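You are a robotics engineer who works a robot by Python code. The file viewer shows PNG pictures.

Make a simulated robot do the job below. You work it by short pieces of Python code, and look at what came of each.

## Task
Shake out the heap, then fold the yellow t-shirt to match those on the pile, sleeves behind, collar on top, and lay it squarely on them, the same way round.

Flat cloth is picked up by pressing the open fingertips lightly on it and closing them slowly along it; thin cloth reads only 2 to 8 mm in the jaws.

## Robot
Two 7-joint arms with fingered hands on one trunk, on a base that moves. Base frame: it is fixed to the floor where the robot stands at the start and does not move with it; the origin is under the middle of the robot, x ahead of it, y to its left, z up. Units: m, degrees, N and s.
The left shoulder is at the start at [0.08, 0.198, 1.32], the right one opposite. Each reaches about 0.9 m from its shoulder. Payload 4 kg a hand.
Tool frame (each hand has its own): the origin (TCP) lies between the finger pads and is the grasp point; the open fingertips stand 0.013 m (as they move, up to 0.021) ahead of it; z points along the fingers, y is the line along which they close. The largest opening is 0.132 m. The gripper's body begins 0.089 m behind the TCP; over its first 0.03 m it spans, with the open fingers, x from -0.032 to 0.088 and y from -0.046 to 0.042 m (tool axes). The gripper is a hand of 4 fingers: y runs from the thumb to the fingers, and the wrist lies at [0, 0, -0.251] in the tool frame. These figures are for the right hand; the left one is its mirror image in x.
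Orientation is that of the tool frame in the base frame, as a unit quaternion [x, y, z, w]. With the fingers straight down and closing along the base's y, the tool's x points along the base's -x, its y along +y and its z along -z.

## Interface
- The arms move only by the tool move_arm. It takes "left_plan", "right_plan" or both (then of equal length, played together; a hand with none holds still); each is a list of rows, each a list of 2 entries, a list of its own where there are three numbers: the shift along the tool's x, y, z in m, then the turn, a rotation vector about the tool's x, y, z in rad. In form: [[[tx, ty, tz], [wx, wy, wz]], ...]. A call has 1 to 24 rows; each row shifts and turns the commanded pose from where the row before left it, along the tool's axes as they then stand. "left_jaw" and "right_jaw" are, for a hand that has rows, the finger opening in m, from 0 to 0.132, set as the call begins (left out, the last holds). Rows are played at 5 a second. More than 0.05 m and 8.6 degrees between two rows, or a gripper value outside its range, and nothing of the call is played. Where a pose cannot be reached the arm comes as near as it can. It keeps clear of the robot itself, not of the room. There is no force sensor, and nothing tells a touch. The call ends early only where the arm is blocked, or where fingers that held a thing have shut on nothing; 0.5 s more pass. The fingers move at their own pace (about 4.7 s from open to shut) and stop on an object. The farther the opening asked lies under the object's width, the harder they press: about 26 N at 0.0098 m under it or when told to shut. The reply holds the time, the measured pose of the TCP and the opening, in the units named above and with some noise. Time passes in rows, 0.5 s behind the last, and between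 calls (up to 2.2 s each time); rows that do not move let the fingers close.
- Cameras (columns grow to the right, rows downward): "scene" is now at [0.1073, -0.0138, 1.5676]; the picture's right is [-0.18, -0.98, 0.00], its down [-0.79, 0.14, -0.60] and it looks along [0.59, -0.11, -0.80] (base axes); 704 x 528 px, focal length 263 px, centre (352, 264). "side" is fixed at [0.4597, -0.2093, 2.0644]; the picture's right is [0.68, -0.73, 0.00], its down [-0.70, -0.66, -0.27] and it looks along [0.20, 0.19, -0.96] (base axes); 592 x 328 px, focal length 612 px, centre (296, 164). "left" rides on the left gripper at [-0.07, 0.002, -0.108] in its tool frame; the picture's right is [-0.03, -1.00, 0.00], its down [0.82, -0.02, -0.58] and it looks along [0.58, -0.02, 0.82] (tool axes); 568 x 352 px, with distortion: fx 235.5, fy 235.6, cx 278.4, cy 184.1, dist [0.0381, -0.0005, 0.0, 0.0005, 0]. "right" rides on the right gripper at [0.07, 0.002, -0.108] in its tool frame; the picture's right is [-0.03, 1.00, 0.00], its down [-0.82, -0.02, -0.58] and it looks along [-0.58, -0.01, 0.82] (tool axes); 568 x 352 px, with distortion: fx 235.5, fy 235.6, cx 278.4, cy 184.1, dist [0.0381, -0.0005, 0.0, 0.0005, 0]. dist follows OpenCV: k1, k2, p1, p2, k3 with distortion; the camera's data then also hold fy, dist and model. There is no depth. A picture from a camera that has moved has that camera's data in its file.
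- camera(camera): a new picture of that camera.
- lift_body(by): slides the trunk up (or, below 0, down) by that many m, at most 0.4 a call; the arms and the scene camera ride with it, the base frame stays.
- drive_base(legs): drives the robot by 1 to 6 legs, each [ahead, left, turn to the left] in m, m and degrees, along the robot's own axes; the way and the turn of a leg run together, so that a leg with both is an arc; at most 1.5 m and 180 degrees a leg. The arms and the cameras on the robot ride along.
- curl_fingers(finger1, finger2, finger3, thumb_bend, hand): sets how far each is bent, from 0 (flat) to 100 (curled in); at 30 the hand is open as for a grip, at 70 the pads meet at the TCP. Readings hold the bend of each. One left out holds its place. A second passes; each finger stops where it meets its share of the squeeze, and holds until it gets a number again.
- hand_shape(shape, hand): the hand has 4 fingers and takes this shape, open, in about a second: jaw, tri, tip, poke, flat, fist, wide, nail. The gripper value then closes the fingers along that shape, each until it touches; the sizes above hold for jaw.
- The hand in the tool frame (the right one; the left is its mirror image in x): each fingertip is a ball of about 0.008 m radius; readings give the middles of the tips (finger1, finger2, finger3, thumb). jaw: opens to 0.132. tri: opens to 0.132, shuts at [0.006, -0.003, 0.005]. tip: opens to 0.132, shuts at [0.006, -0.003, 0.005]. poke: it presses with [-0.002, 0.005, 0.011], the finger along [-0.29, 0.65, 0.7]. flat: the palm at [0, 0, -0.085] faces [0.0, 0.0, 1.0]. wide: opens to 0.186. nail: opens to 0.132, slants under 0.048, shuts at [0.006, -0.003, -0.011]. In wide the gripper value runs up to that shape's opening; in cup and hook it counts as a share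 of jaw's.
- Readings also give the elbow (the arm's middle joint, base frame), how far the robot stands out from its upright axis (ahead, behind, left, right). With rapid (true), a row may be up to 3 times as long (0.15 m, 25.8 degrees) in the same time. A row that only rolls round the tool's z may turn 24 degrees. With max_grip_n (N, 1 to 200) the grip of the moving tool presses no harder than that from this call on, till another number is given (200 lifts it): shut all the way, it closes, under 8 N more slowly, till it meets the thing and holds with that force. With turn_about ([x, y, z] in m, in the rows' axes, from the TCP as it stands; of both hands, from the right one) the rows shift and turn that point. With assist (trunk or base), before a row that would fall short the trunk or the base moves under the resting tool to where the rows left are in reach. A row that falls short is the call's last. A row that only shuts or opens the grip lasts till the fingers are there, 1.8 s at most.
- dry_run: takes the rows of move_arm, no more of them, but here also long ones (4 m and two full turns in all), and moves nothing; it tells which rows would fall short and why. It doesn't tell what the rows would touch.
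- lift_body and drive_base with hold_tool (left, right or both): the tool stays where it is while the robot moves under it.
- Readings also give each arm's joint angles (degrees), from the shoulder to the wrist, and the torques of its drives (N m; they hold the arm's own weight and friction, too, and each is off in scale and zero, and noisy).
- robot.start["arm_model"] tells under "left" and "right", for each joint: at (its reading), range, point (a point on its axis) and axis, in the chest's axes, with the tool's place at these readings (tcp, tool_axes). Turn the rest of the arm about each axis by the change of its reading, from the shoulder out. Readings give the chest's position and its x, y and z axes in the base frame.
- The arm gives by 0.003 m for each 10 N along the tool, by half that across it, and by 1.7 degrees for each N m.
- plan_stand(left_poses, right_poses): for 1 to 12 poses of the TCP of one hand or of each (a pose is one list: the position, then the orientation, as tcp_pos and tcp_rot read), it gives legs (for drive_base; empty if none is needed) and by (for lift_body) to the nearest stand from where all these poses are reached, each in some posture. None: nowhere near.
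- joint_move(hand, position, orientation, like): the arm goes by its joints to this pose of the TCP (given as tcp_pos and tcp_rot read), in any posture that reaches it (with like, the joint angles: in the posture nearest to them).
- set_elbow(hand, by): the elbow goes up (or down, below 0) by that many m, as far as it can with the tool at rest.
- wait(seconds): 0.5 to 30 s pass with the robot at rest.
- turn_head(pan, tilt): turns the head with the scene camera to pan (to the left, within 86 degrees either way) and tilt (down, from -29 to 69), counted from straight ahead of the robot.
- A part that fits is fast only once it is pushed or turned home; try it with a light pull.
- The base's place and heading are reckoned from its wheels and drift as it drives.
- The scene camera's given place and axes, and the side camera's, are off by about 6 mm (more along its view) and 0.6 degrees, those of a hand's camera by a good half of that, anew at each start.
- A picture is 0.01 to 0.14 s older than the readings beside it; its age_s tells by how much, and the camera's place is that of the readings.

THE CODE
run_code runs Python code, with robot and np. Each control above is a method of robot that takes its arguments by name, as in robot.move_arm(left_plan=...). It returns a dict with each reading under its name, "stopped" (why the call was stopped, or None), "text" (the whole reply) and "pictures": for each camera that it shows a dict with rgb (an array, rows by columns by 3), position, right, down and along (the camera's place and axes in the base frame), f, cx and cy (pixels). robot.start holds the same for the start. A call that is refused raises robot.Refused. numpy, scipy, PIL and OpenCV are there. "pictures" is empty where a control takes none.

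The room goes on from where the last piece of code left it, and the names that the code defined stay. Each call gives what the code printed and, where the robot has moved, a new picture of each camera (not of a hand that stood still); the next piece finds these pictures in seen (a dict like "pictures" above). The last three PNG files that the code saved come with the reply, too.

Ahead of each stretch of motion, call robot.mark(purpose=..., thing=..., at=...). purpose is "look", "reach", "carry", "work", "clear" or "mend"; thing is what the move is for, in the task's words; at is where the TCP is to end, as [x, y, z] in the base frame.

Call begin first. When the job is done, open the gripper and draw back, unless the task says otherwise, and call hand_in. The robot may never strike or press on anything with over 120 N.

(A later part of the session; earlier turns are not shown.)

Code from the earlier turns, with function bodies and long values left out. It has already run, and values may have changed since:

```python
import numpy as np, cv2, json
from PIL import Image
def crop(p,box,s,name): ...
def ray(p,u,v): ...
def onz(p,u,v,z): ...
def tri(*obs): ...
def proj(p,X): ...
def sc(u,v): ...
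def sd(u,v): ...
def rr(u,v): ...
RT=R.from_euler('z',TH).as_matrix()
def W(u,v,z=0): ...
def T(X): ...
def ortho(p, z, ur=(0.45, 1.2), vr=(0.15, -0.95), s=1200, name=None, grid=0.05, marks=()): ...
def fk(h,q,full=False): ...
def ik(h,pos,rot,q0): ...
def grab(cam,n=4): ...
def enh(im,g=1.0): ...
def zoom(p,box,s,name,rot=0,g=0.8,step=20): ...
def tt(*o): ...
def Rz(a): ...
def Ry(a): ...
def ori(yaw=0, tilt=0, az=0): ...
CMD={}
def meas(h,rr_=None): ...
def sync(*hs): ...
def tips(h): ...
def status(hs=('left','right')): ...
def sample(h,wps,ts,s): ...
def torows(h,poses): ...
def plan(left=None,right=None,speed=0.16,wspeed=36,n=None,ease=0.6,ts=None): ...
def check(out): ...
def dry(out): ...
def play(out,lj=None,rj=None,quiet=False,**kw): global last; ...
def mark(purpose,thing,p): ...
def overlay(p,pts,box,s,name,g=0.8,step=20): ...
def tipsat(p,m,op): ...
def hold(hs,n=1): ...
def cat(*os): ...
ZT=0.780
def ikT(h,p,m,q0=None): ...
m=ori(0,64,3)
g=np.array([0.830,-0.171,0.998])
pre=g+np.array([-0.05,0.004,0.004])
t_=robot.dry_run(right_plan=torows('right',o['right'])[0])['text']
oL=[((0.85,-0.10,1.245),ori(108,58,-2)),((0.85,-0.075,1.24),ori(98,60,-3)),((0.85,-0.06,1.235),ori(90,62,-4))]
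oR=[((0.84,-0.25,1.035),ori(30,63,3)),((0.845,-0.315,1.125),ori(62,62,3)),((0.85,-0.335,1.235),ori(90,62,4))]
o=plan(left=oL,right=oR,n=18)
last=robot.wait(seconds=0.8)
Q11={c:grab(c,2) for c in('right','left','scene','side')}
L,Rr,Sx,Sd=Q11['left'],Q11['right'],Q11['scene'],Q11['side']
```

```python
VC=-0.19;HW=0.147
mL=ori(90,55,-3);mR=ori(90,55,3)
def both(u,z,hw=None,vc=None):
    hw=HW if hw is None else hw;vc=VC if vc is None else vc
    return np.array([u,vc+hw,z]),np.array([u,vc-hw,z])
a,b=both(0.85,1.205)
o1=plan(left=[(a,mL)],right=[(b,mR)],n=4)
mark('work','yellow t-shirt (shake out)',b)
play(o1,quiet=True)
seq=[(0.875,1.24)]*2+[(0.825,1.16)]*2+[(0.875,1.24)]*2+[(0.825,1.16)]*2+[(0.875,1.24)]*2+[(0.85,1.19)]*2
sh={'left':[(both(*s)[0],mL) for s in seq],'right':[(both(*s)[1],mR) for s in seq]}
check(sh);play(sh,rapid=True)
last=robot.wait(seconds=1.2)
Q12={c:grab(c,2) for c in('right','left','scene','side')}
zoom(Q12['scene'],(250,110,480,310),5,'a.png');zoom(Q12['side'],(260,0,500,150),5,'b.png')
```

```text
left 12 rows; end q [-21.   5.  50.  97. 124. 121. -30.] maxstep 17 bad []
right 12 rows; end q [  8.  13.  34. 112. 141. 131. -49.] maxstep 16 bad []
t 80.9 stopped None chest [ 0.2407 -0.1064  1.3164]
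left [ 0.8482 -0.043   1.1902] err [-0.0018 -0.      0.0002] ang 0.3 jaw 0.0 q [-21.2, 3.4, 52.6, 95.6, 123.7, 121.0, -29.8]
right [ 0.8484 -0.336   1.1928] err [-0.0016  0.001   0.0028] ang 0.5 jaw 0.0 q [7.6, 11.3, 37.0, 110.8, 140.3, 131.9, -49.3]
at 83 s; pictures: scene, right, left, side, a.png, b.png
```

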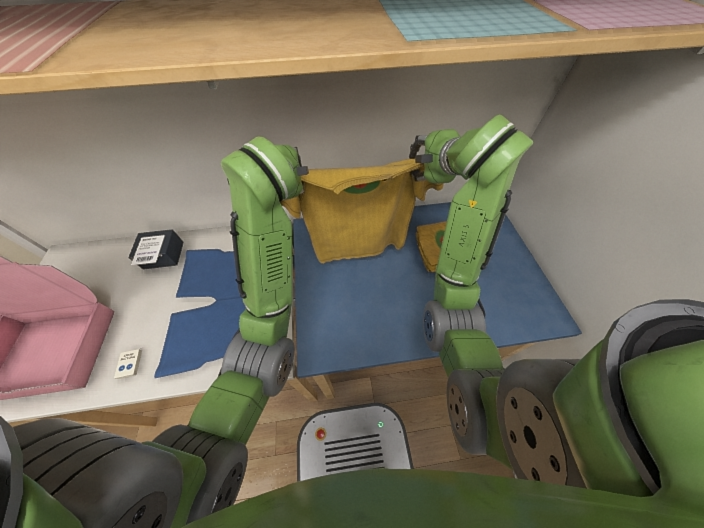

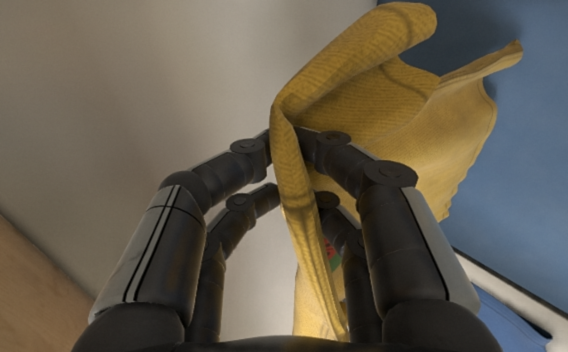

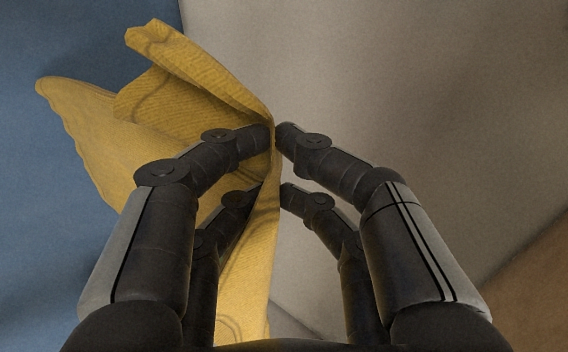

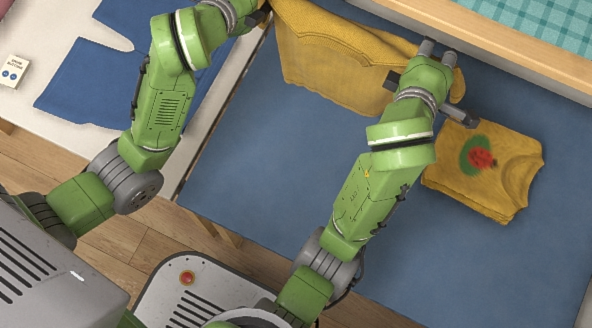

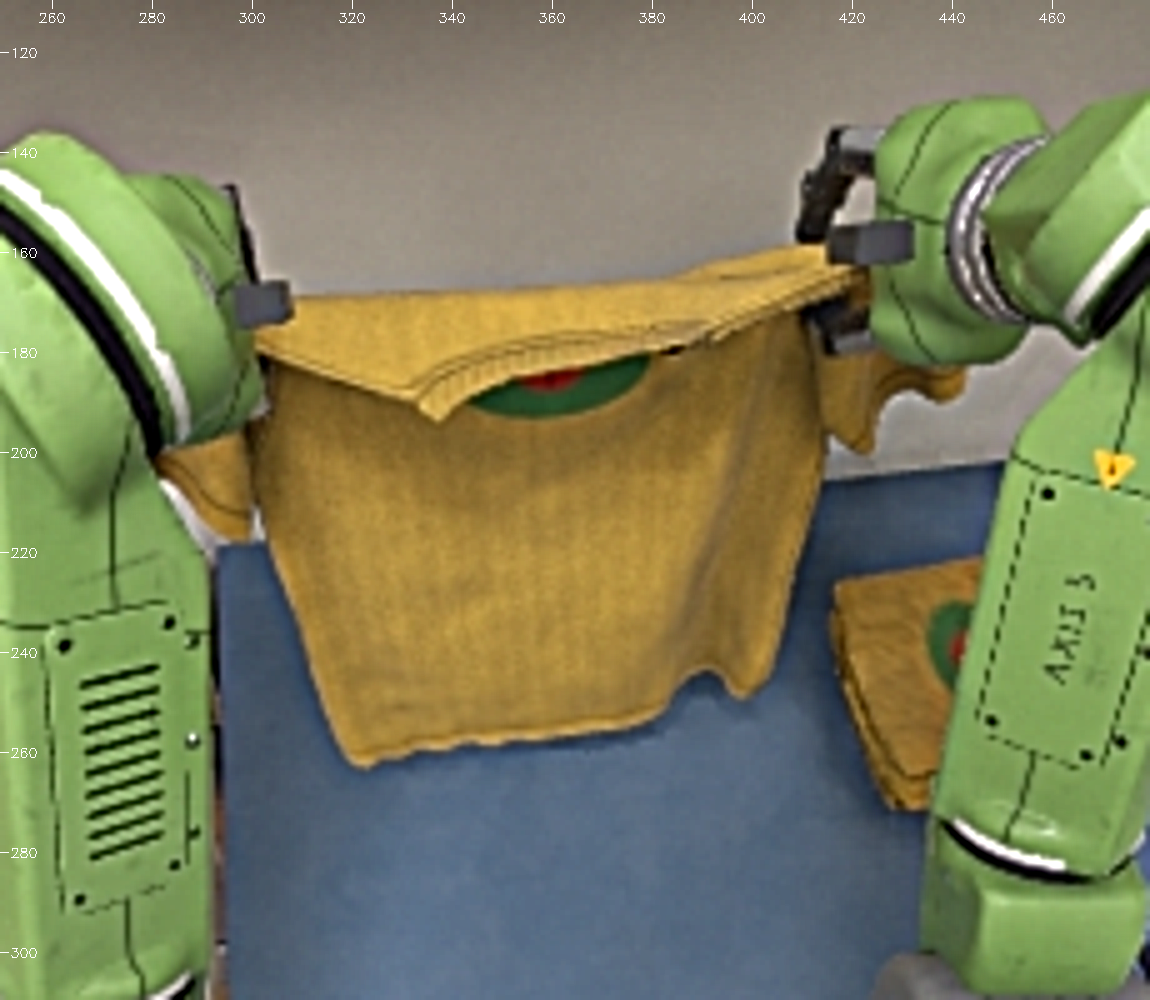

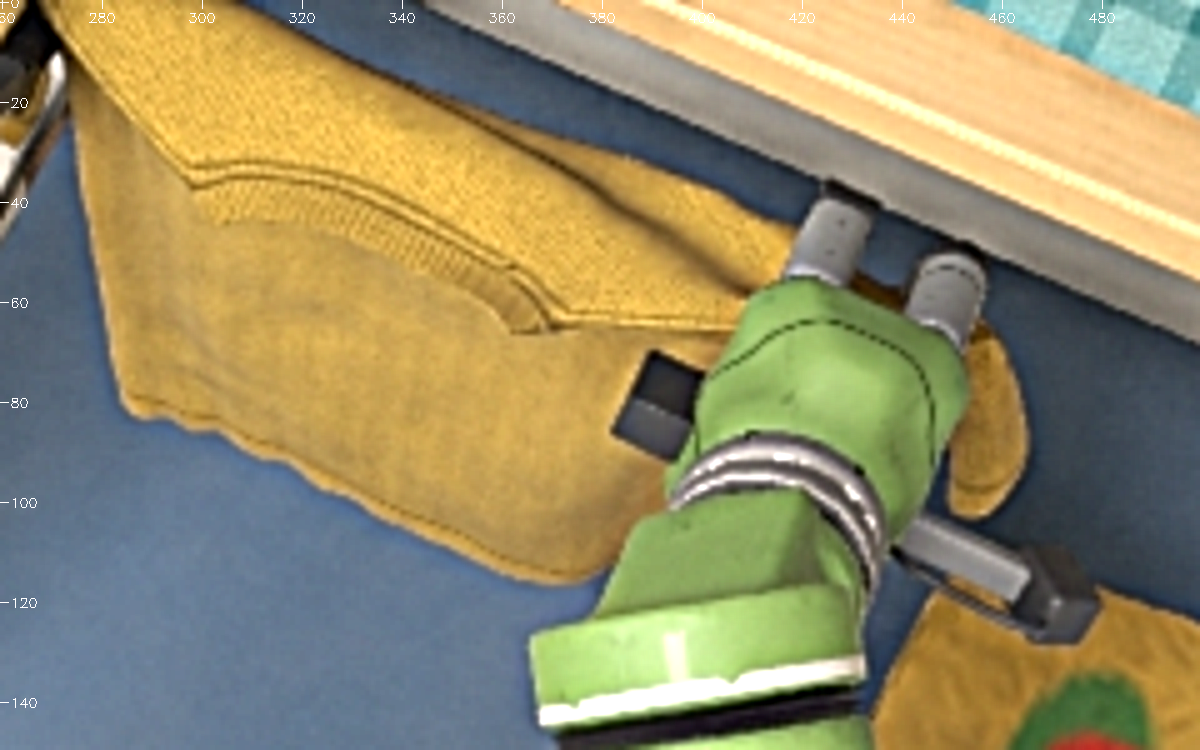

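```python
def mr(t,roll=20): return ori(90,t,3)@Ry(roll)
def ml(t): return ori(90,t,-3)
a,b=both(0.995,1.17)
o1=plan(left=[(a,ml(66))],right=[(b+[0,-0.002,0.003],mr(66))],n=8,ease=1.0);check(o1);dry(o1)
save=dict(CMD);CMD.update({h:o1[h][-1] for h in o1})
pts=[(0.945,1.115,62),(0.80,0.975,50),(0.665,0.845,38),(0.60,0.812,32)]
o2=plan(left=[(both(u,z)[0],ml(t)) for u,z,t in pts],right=[(both(u,z)[1]+[0,-0.002,0.003],mr(t)) for u,z,t in pts],n=20,ease=0.5)
CMD.update(save);oo=cat(o1,o2);check(oo)
print(robot.dry_run(**{h+'_plan':torows(h,[p for i,p in enumerate(oo[h]) if i%2==1])[0] for h in oo})['text'])
```

```text
left 8 rows; end q [-16.  22.  31.  80. 145.  81. -11.] maxstep 7 bad []
right 8 rows; end q [ -5.  28.  17.  91. 132.  87. -15.] maxstep 8 bad []
every row is in reach
left fingertips at the last pose, as now bent (base frame): [[0.963, 0.257, 1.156], [0.974, 0.223, 1.161], [0.977, 0.224, 1.173], [0.968, 0.26, 1.169]]
right fingertips at the last pose, as now bent (base frame): [[1.051, -0.063, 1.168], [1.053, -0.028, 1.163], [1.058, -0.026, 1.177], [1.057, -0.061, 1.178]]
left 28 rows; end q [-41. -37.  21. 115. 135.  88.  16.] maxstep 7 bad []
right 28 rows; end q [-16. -34.   4. 127. 127.  87.  -2.] maxstep 8 bad []
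every row is in reach
left fingertips at the last pose, as now bent (base frame): [[0.576, 0.144, 0.8], [0.59, 0.11, 0.802], [0.599, 0.113, 0.811], [0.588, 0.148, 0.808]]
right fingertips at the last pose, as now bent (base frame): [[0.669, -0.176, 0.815], [0.665, -0.142, 0.803], [0.677, -0.138, 0.811], [0.679, -0.172, 0.82]]
at 83 s; pictures: scene, side
```

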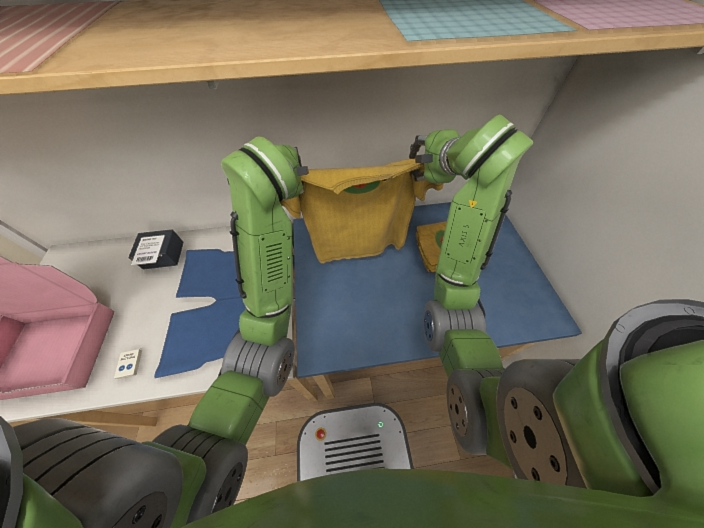

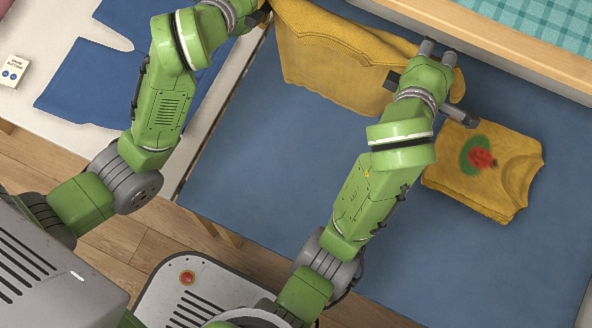

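```python
mark('work','yellow t-shirt (lay flat, face down)',both(0.60,0.812)[1])
play(o1,quiet=True)
Q13a=last['pictures']
play(o2)
Q13={c:grab(c,2) for c in('right','left','scene','side')}
ortho(Q13['side'],ZT+0.004,ur=(0.48,1.08),vr=(0.12,-0.55),s=1600,name='a.png')
ortho(Q13['scene'],ZT+0.004,ur=(0.48,1.08),vr=(0.12,-0.55),s=1600,name='b.png')
zoom(Q13a['scene'],(250,110,480,310),4,'c.png')
```

```text
t 90.7 stopped None chest [ 0.2368 -0.1058  1.3164]
left [ 0.6002 -0.0423  0.8122] err [0.0002 0.0007 0.0002] ang 0.4 jaw 0.0 q [-40.7, -36.6, 21.3, 114.7, 134.2, 88.0, 15.9]
right [ 0.5993 -0.3396  0.8181] err [-0.0007 -0.0006  0.0031] ang 0.2 jaw 0.0 q [-15.2, -35.5, 7.5, 126.0, 127.1, 87.7, -2.5]
Traceback (most recent call last):
  File "code37", line 9, in <module>
    zoom(Q13a['scene'],(250,110,480,310),4,'c.png')
         ~~~~^^^^^^^^^
KeyError: 'scene'
at 92 s; pictures: scene, right, left, side, a.png, b.png
```

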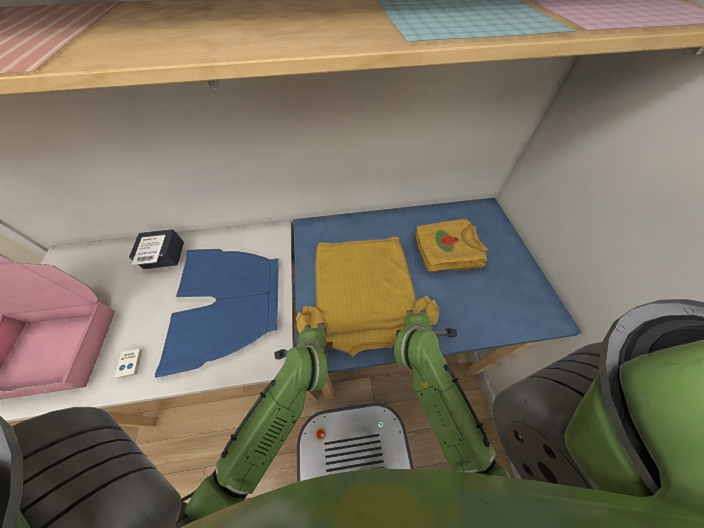

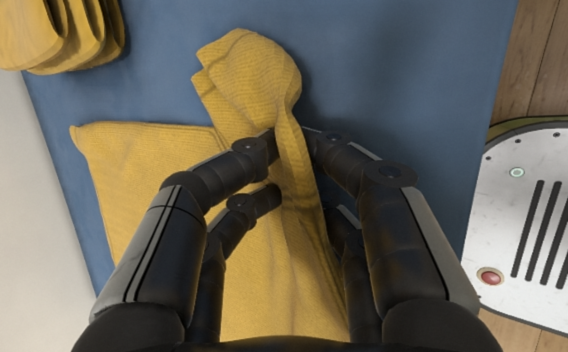

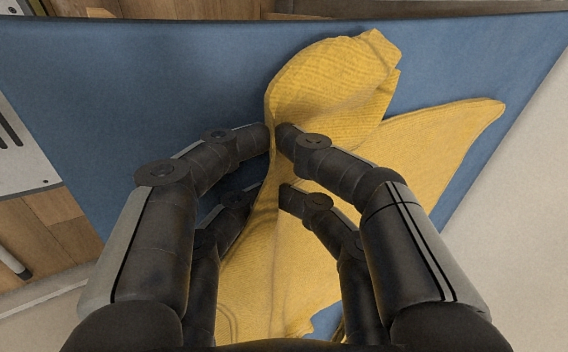

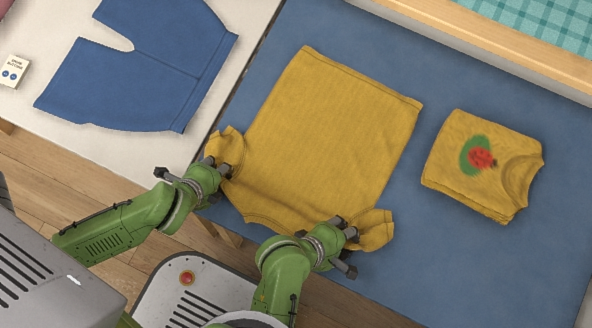

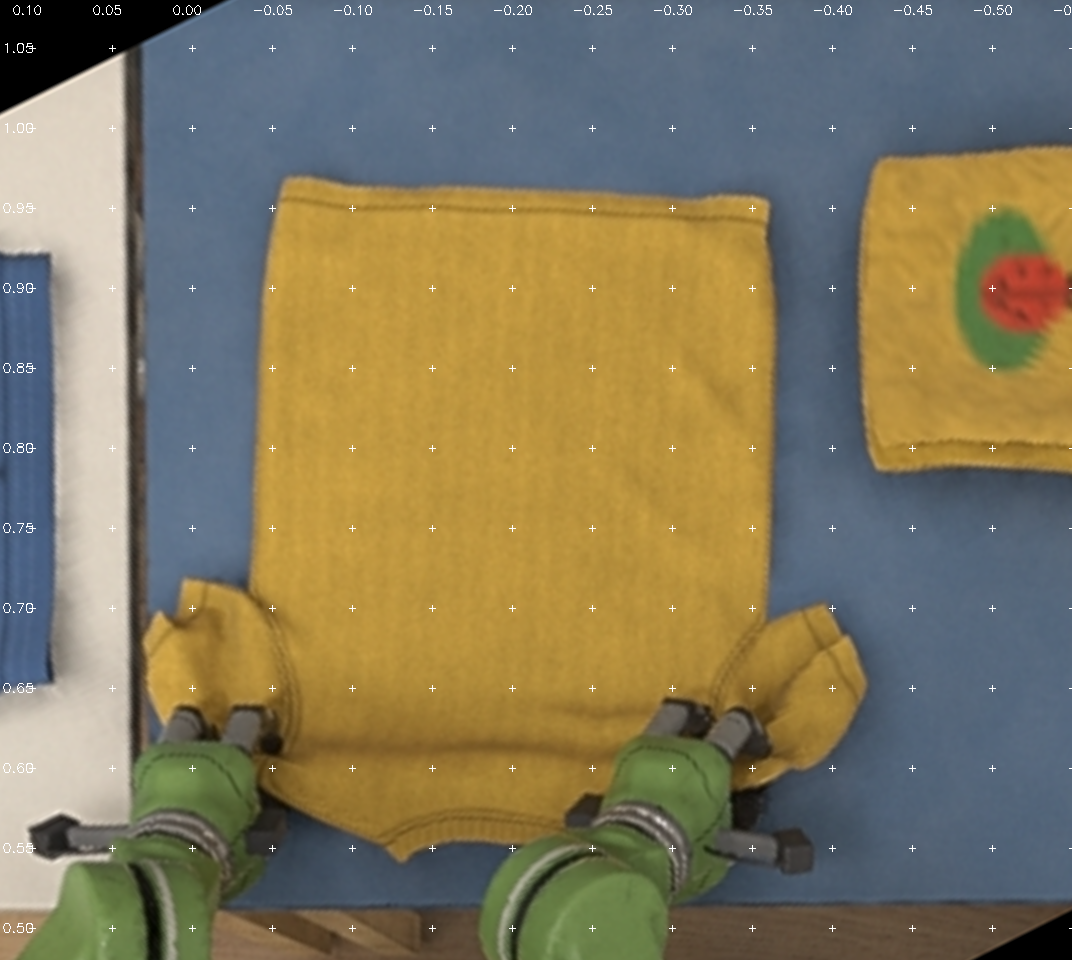

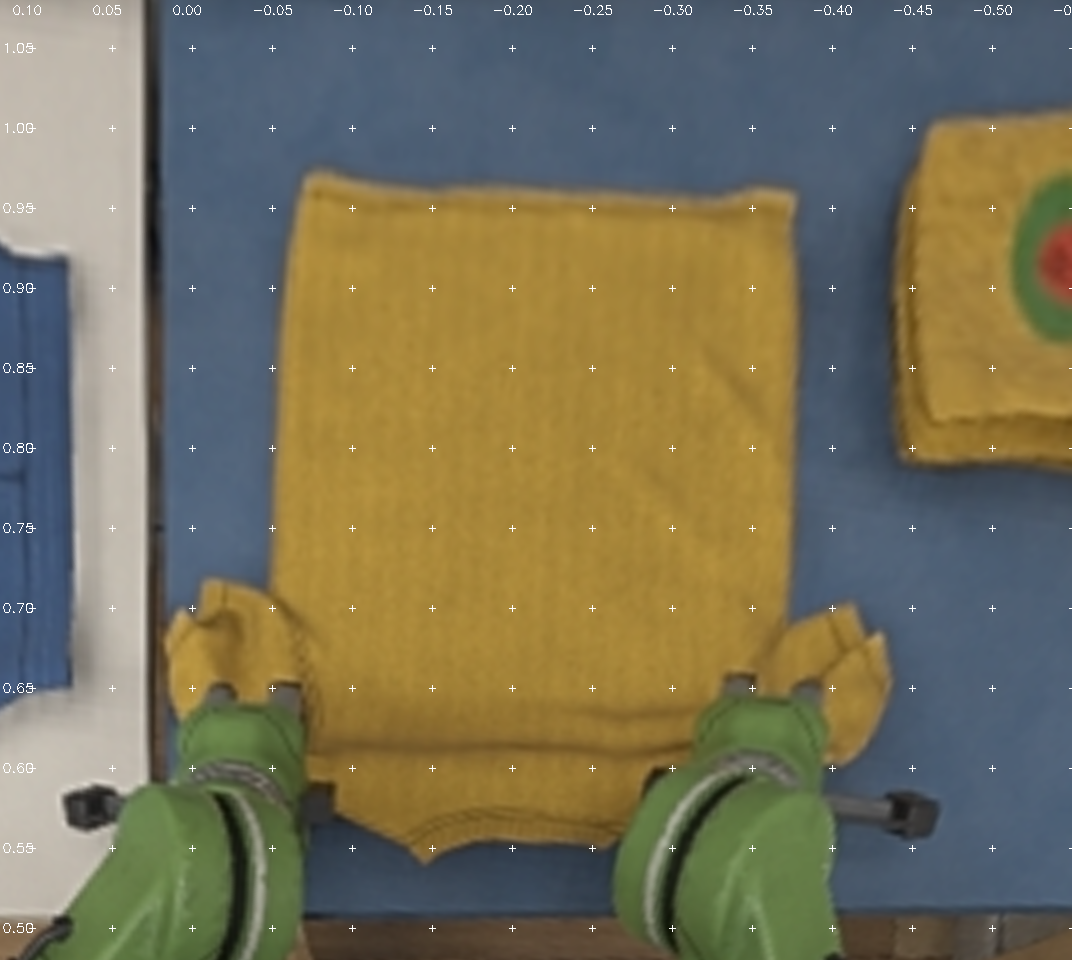

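```python
L,Rr,Sx,Sd=Q13['left'],Q13['right'],Q13['scene'],Q13['side']
z=ZT+0.005
print('hem L',T(onz(L,504,103,z)),T(onz(Sd,304.5,44.5,z)),T(onz(Sx,318,241.5,z)))
print('hem R',T(onz(Rr,70,128,z)),T(onz(Sd,423,103,z)),T(onz(Sx,399,237.5,z)))
print('cuff L',T(onz(L,401,70,z)),T(onz(Sd,229.5,125,z)))
print('cuff R',T(onz(Rr,191,77,z)),T(onz(Sd,391.5,210.5,z)))
print('front edge',T(onz(Rr,490,125,ZT)),T(onz(Rr,518,5,ZT)),T(onz(L,55,175,ZT)),T(onz(Sd,300,265,ZT)))
print('left edge',T(onz(L,280,21,ZT)),T(onz(Sd,250,65,ZT)))
a,b=both(0.575,0.85);a2,b2=both(0.56,0.90)
o=plan(left=[(a,ml(28)),(a2,ml(15))],right=[(b,mr(28,15)),(b2,mr(15,5))],n=8);check(o);dry(o)
```

```text
hem L [ 0.9777 -0.0673  0.785 ] [ 0.9681 -0.0584  0.785 ] [ 0.9753 -0.0721  0.785 ]
hem R [ 0.9646 -0.3584  0.785 ] [ 0.9581 -0.359   0.785 ] [ 0.9534 -0.3792  0.785 ]
cuff L [ 0.7249 -0.0043  0.785 ] [0.7184 0.0028 0.785 ]
cuff R [ 0.701  -0.4015  0.785 ] [ 0.7035 -0.3964  0.785 ]
front edge [ 0.5125 -0.3639  0.78  ] [ 0.5132 -0.4081  0.78  ] [ 0.5096 -0.0299  0.78  ] [ 0.5139 -0.2736  0.78  ]
left edge [0.6197 0.0252 0.78  ] [0.8684 0.031  0.78  ]
left 8 rows; end q [-36. -42.  47. 113. 122. 134. -17.] maxstep 8 bad []
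right 8 rows; end q [  5. -41.  32. 130. 128. 133. -55.] maxstep 10 bad []
every row is in reach
left fingertips at the last pose, as now bent (base frame): [[0.534, 0.132, 0.891], [0.548, 0.098, 0.891], [0.559, 0.101, 0.897], [0.548, 0.137, 0.895]]
right fingertips at the last pose, as now bent (base frame): [[0.631, -0.185, 0.896], [0.621, -0.15, 0.893], [0.634, -0.146, 0.897], [0.64, -0.182, 0.899]]
at 92 s; pictures: scene, side
```

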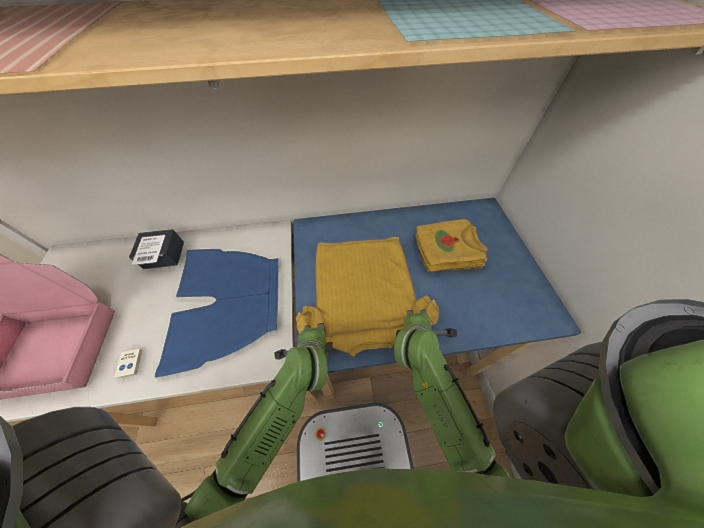

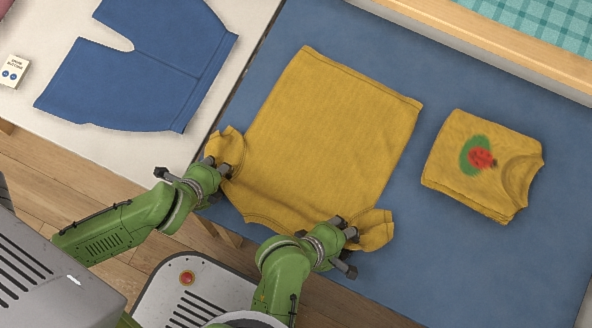

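```python
def fixside(p):
    p=dict(p);p['position']=np.array(p['position'])+W(0.0,-0.005,0);return p
def top(name='a.png',z=None,n=4,ur=(0.48,1.05),vr=(0.10,-0.50),s=1800,marks=(),g=0.6):
    p=fixside(grab('side',n))
    im=ortho(p,ZT+0.005 if z is None else z,ur=ur,vr=vr,s=s,marks=marks)
    Image.fromarray(enh(im,g)).save(name);return p
mark('clear','yellow t-shirt (shoulders)',b2)
play(hold(['left','right'],1),lj=0.036,rj=0.036,quiet=True)
play(o)
D1=top()
```

```text
t 95.2 stopped None chest [ 0.2373 -0.1058  1.3162]
left [ 0.5601 -0.043   0.9   ] err [0.0001 0.     0.    ] ang 0.2 jaw 0.0365 q [-36.8, -41.5, 45.9, 114.7, 120.9, 135.1, -17.5]
right [ 0.5598 -0.3371  0.9034] err [-0.0002 -0.0001  0.0034] ang 0.4 jaw 0.0374 q [4.7, -37.7, 26.9, 133.4, 124.8, 136.7, -56.8]
at 95 s; pictures: scene, right, left, side, a.png
```

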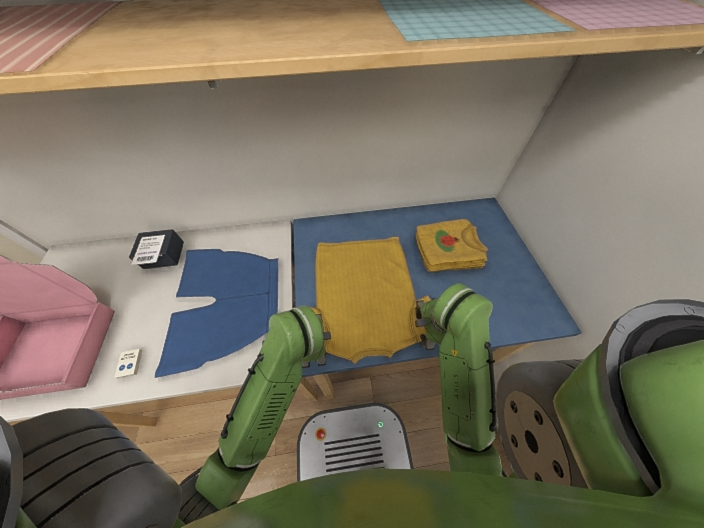

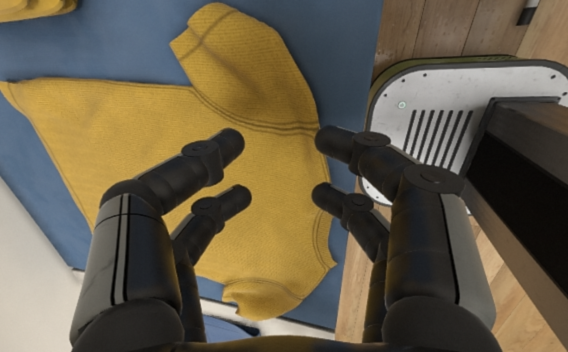

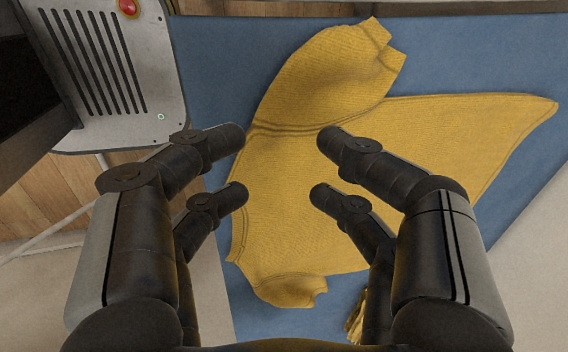

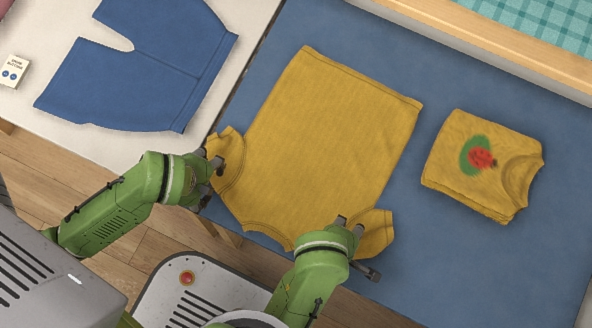

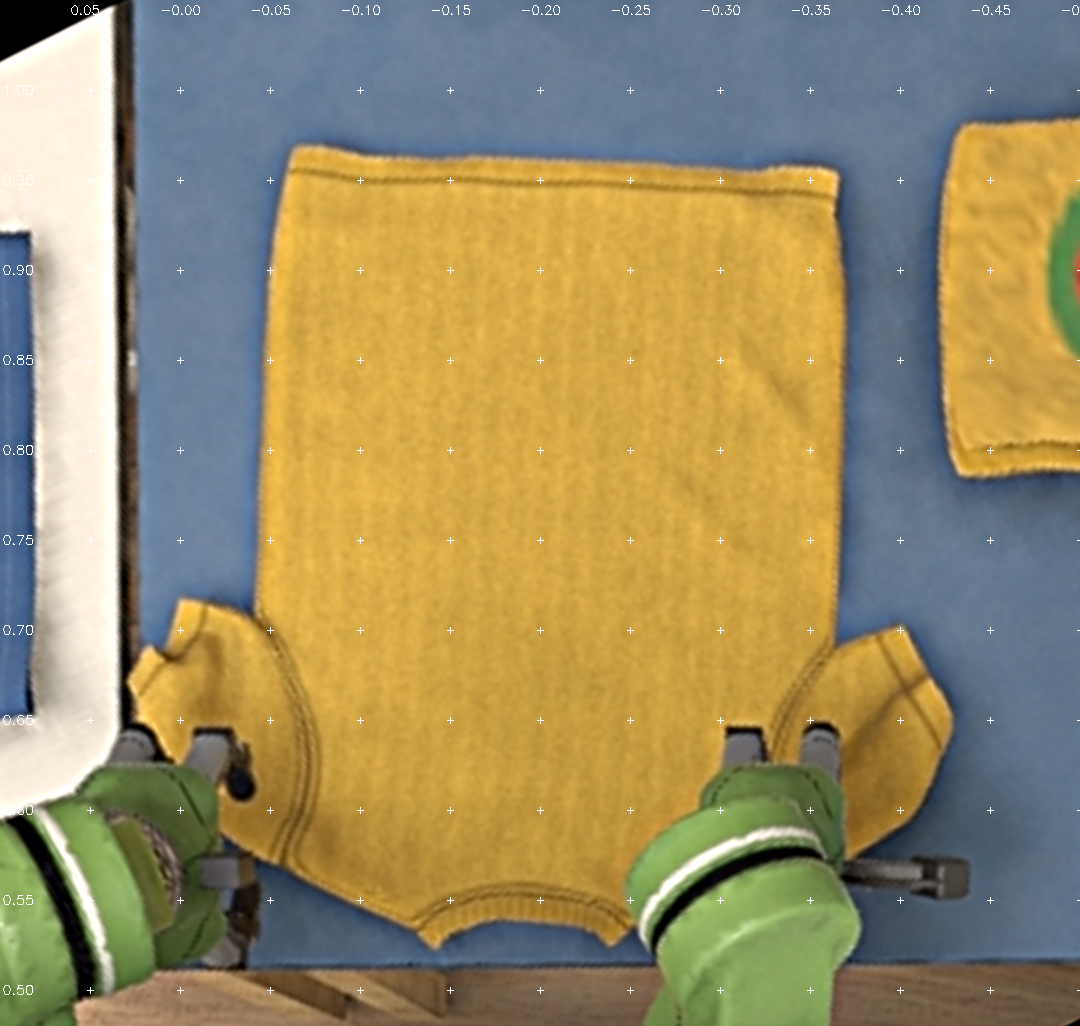

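```python
sync()
def at(q,m,xp=0.0):
    # TCP such that the middle of the tip pair at tool x = xp is at q
    return np.array(q,float)-m@np.array([xp,0,0.005])
ZC=ZT+0.008   # tip centre when it touches the table
def armpts(h,q):
    cp=T(last['chest position']);ca=RT.T@np.array(last['chest axes']).T
    p,m,pts,ax=fk(h,q,True)
    cam=p+m@np.array([0.08 if h=='right' else -0.08,0,-0.108])
    ch=[pts[1],pts[2],pts[3],pts[5],p-0.09*m[:,2],p]
    out=[]
    for a,b,r_ in zip(ch[:-1],ch[1:],(0.06,0.06,0.055,0.055,0.045)):
        for s in np.linspace(0,1,8):out.append(np.r_[ca@(a+(b-a)*s)+cp,r_])
    out.append(np.r_[ca@cam+cp,0.025]);return np.array(out)
def clearance(o):
    qs={h:np.array(last[h+'_joint angles'],float) for h in('left','right')};res=[]
    for i in range(len(next(iter(o.values())))):
        for h in o: qs[h]=ikT(h,*o[h][i],qs[h])[0]
        A,B=armpts('left',qs['left']),armpts('right',qs['right'])
        res.append(round(float((np.linalg.norm(A[:,None,:3]-B[None,:,:3],axis=2)-A[:,None,3]-B[None,:,3]).min()),3))
    print('clearance',res)
def chain(*steps):
    # steps: dicts of plan() arguments, planned one after the other
    save=dict(CMD);outs=[]
    for s in steps:
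        o=plan(**s);outs.append(o);CMD.update({h:o[h][-1] for h in o})
    CMD.update(save);return outs
def drylong(o,k=2):
    n=len(next(iter(o.values())));k=max(1,-(-n//24));idx=list(range(n-1,-1,-k))[::-1]
    t=robot.dry_run(**{h+'_plan':torows(h,[o[h][i] for i in idx])[0] for h in o})['text']
    print(t.split('\nleft fingertips')[0].split('\nright fingertips')[0]);return t.startswith('every row')
mS=ori(-3);mH=ori(177,24,-3)
sL=at((0.655,-0.008,ZC),mS);hL=at((0.945,-0.075,ZC),mH,-0.018)
mS2=ori(-3,30,-40);mH2=ori(177,24,3)
os_=chain(dict(left=[(sL+[0,0,0.045],mS)],right=[(hL+[0,0,0.045],mH)],n=16),
 dict(left=[(sL,mS)],right=[(hL,mH)],n=3),
 dict(left=[(sL+[0,-0.04,0.05],ori(-3,8,-40)),(sL+[0,-0.10,0.07],ori(-3,18,-40)),(sL+[0,-0.18,0.015],mS2)],right=[(hL+[0,-0.02,0.025],mH),(hL+[0,-0.05,0.035],mH),(hL+[0,-0.088,0.01],mH2)],n=12))
oo=cat(*os_);check(oo);clearance(oo);drylong(oo)
Lc=grab('left');zoom(Lc,(230,0,568,200),4,'a.png')
```

```text
left 31 rows; end q [-40. -24.  38.  86. 157.  83. -78.] maxstep 9 bad []
right 31 rows; end q [-14.  42.   1.  43. 154.  74. -92.] maxstep 12 bad [(18, np.float64(0.004), np.float64(1.0)), (19, np.float64(0.003), np.float64(0.6))]
clearance [0.161, 0.153, 0.143, 0.132, 0.12, 0.109, 0.097, 0.085, 0.075, 0.065, 0.056, 0.05, 0.042, 0.036, 0.032, 0.029, 0.031, 0.039, 0.039, 0.041, 0.04, 0.035, 0.035, 0.034, 0.029, 0.025, 0.024, 0.026, 0.028, 0.032, 0.036]
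right hand would fall short: row 10 (row 10: the arm is stretched; short by 0.015 m and 0.0 degrees; another posture of the arm reaches the last pose; with assist the robot looks for a place from which the rows are in reach)
at 95 s; pictures: scene, side, a.png
```

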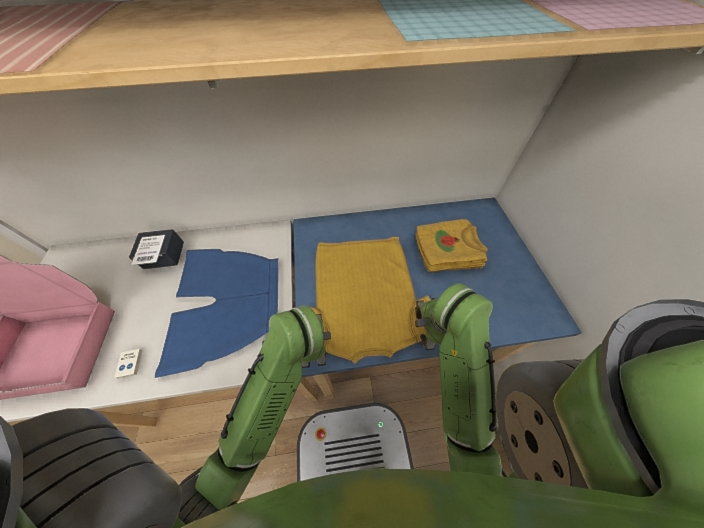

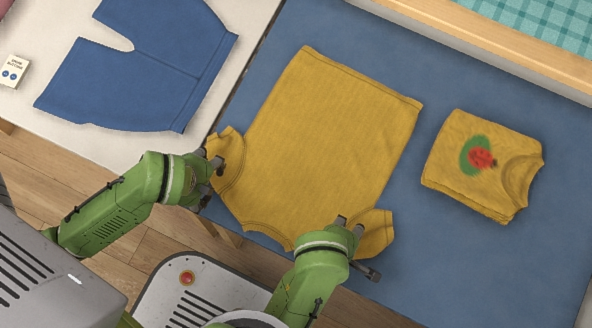

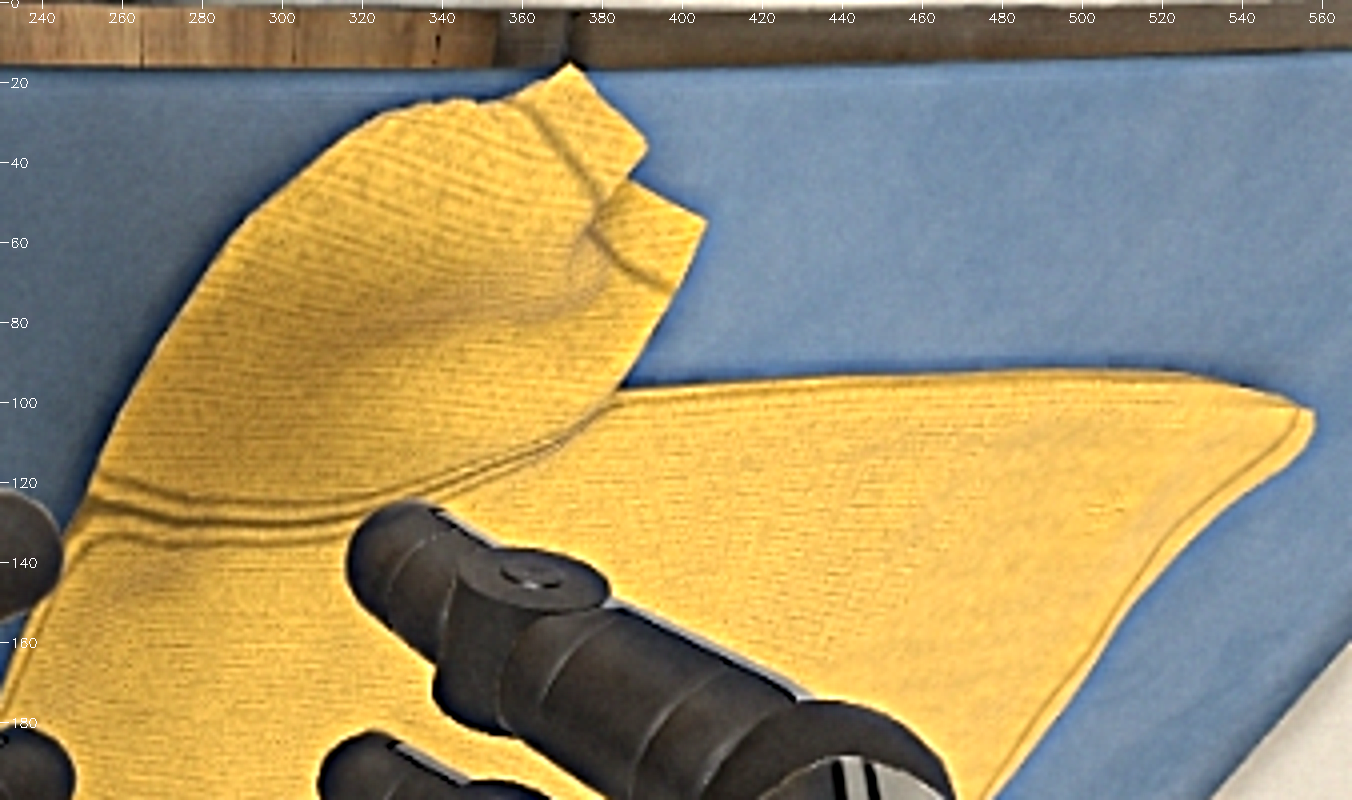

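```python
import copy
def whatif(dz=0,base=None):
    l=dict(last);cp=np.array(l['chest position'])+[0,0,dz]
    if base is not None:
        cp=W(base[0],base[1],cp[2]);l['chest axes']=(RT@Rz(base[2])).T.tolist()
    l['chest position']=cp.tolist();return l
real=last;saveC=dict(CMD)
last=whatif(-0.06);CMD.update({h:(CMD[h][0]+[0,0,-0.06],CMD[h][1]) for h in CMD})
for tH,tS,azS in((24,30,-40),(28,34,-40),(28,34,-45)):
    mH=ori(177,tH,-3);hL=at((0.945,-0.075,ZC),mH,-0.018);mS2=ori(-3,tS,azS);mH2=ori(177,tH,1)
    os_=chain(dict(left=[(sL+[0,0,0.045],mS)],right=[(hL+[0,0,0.045],mH)],n=16),
     dict(left=[(sL,mS)],right=[(hL,mH)],n=3),
     dict(left=[(sL+[0,-0.04,0.05],ori(-3,10,azS)),(sL+[0,-0.10,0.07],ori(-3,22,azS)),(sL+[0,-0.18,0.015],mS2)],right=[(hL+[0,-0.02,0.025],mH),(hL+[0,-0.05,0.035],mH),(hL+[0,-0.088,0.01],mH2)],n=12))
    oo=cat(*os_);check(oo);clearance(oo)
last=real;CMD.update(saveC)
```

```text
left 31 rows; end q [-40. -28.  48.  88. 152.  94. -82.] maxstep 10 bad []
right 31 rows; end q [-14.  38.   7.  52. 148.  89. -98.] maxstep 7 bad []
clearance [0.161, 0.153, 0.143, 0.132, 0.12, 0.109, 0.096, 0.084, 0.075, 0.065, 0.055, 0.049, 0.041, 0.036, 0.032, 0.028, 0.028, 0.028, 0.028, 0.031, 0.034, 0.036, 0.036, 0.034, 0.028, 0.022, 0.016, 0.013, 0.011, 0.011, 0.012]
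left 31 rows; end q [-40. -30.  46.  91. 155.  87. -79.] maxstep 10 bad []
right 31 rows; end q [-14.  34.   9.  57. 148.  86. -97.] maxstep 6 bad []
clearance [0.161, 0.152, 0.141, 0.129, 0.116, 0.104, 0.092, 0.079, 0.068, 0.059, 0.049, 0.041, 0.036, 0.029, 0.025, 0.023, 0.022, 0.023, 0.023, 0.026, 0.029, 0.03, 0.028, 0.026, 0.022, 0.016, 0.011, 0.009, 0.011, 0.014, 0.016]
left 31 rows; end q [-37. -30.  46.  91. 159.  88. -82.] maxstep 10 bad []
right 31 rows; end q [-14.  34.   9.  57. 148.  86. -97.] maxstep 6 bad []
clearance [0.161, 0.152, 0.141, 0.129, 0.116, 0.104, 0.092, 0.079, 0.068, 0.059, 0.049, 0.041, 0.036, 0.029, 0.025, 0.023, 0.022, 0.023, 0.023, 0.026, 0.03, 0.031, 0.03, 0.028, 0.023, 0.019, 0.014, 0.012, 0.014, 0.018, 0.021]
at 95 s; pictures: none, as the robot has not moved
```

```python
mH=ori(177,25,-3);hL=at((0.945,-0.075,ZC),mH,-0.018)
mark('reach','yellow t-shirt (left sleeve and hem corner)',hL)
last=robot.lift_body(by=-0.06);sync();status()
o=plan(left=[((0.61,-0.025,0.855),ori(45,7,-3)),(sL+[0,0,0.04],mS)],right=[((0.75,-0.21,0.87),ori(133,20,0)),(hL+[0,0,0.04],mH)],n=15)
check(o);clearance(o)
if drylong(o): play(o,lj=0.040,rj=0.040)
Q14={c:grab(c,3) for c in('right','left')}
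def tipsnow(h,p,m): return np.array(last[h+'_fingertips'])@m.T+p
overlay(Q14['left'],tipsnow('left',sL,mS),(130,0,430,250),4,'a.png')
overlay(Q14['right'],tipsnow('right',hL,mH),(130,0,430,250),4,'b.png')
```

```text
t 96.5 stopped None chest [ 0.237  -0.1057  1.2562]
left [ 0.5599 -0.0431  0.8403] err [0. 0. 0.] ang 0.0 jaw 0.0365 q [-36.8, -40.2, 44.2, 115.8, 120.1, 136.1, -18.3]
right [ 0.5597 -0.3372  0.8432] err [0. 0. 0.] ang 0.0 jaw 0.0374 q [4.7, -37.7, 26.9, 133.3, 124.8, 136.7, -56.8]
left 15 rows; end q [ -17.  -32.   76.   65.  126.  140. -131.] maxstep 10 bad []
right 15 rows; end q [-23.  47.   6.  44. 143.  89. -89.] maxstep 7 bad []
clearance [0.161, 0.153, 0.142, 0.131, 0.119, 0.107, 0.095, 0.082, 0.07, 0.059, 0.05, 0.042, 0.035, 0.03, 0.027]
every row is in reach
t 100.4 stopped None chest [ 0.2399 -0.1049  1.2562]
left [ 0.6554 -0.0073  0.8326] err [ 0.0004  0.0007 -0.0004] ang 0.3 jaw 0.04 q [-16.7, -32.7, 76.4, 65.5, 125.8, 140.5, -130.8]
right [ 0.9595 -0.0757  0.8399] err [ 0.0003  0.0001 -0.0002] ang 0.2 jaw 0.0409 q [-23.2, 44.9, 8.2, 44.4, 142.7, 89.4, -89.1]
at 100 s; pictures: scene, right, left, side, a.png, b.png
```

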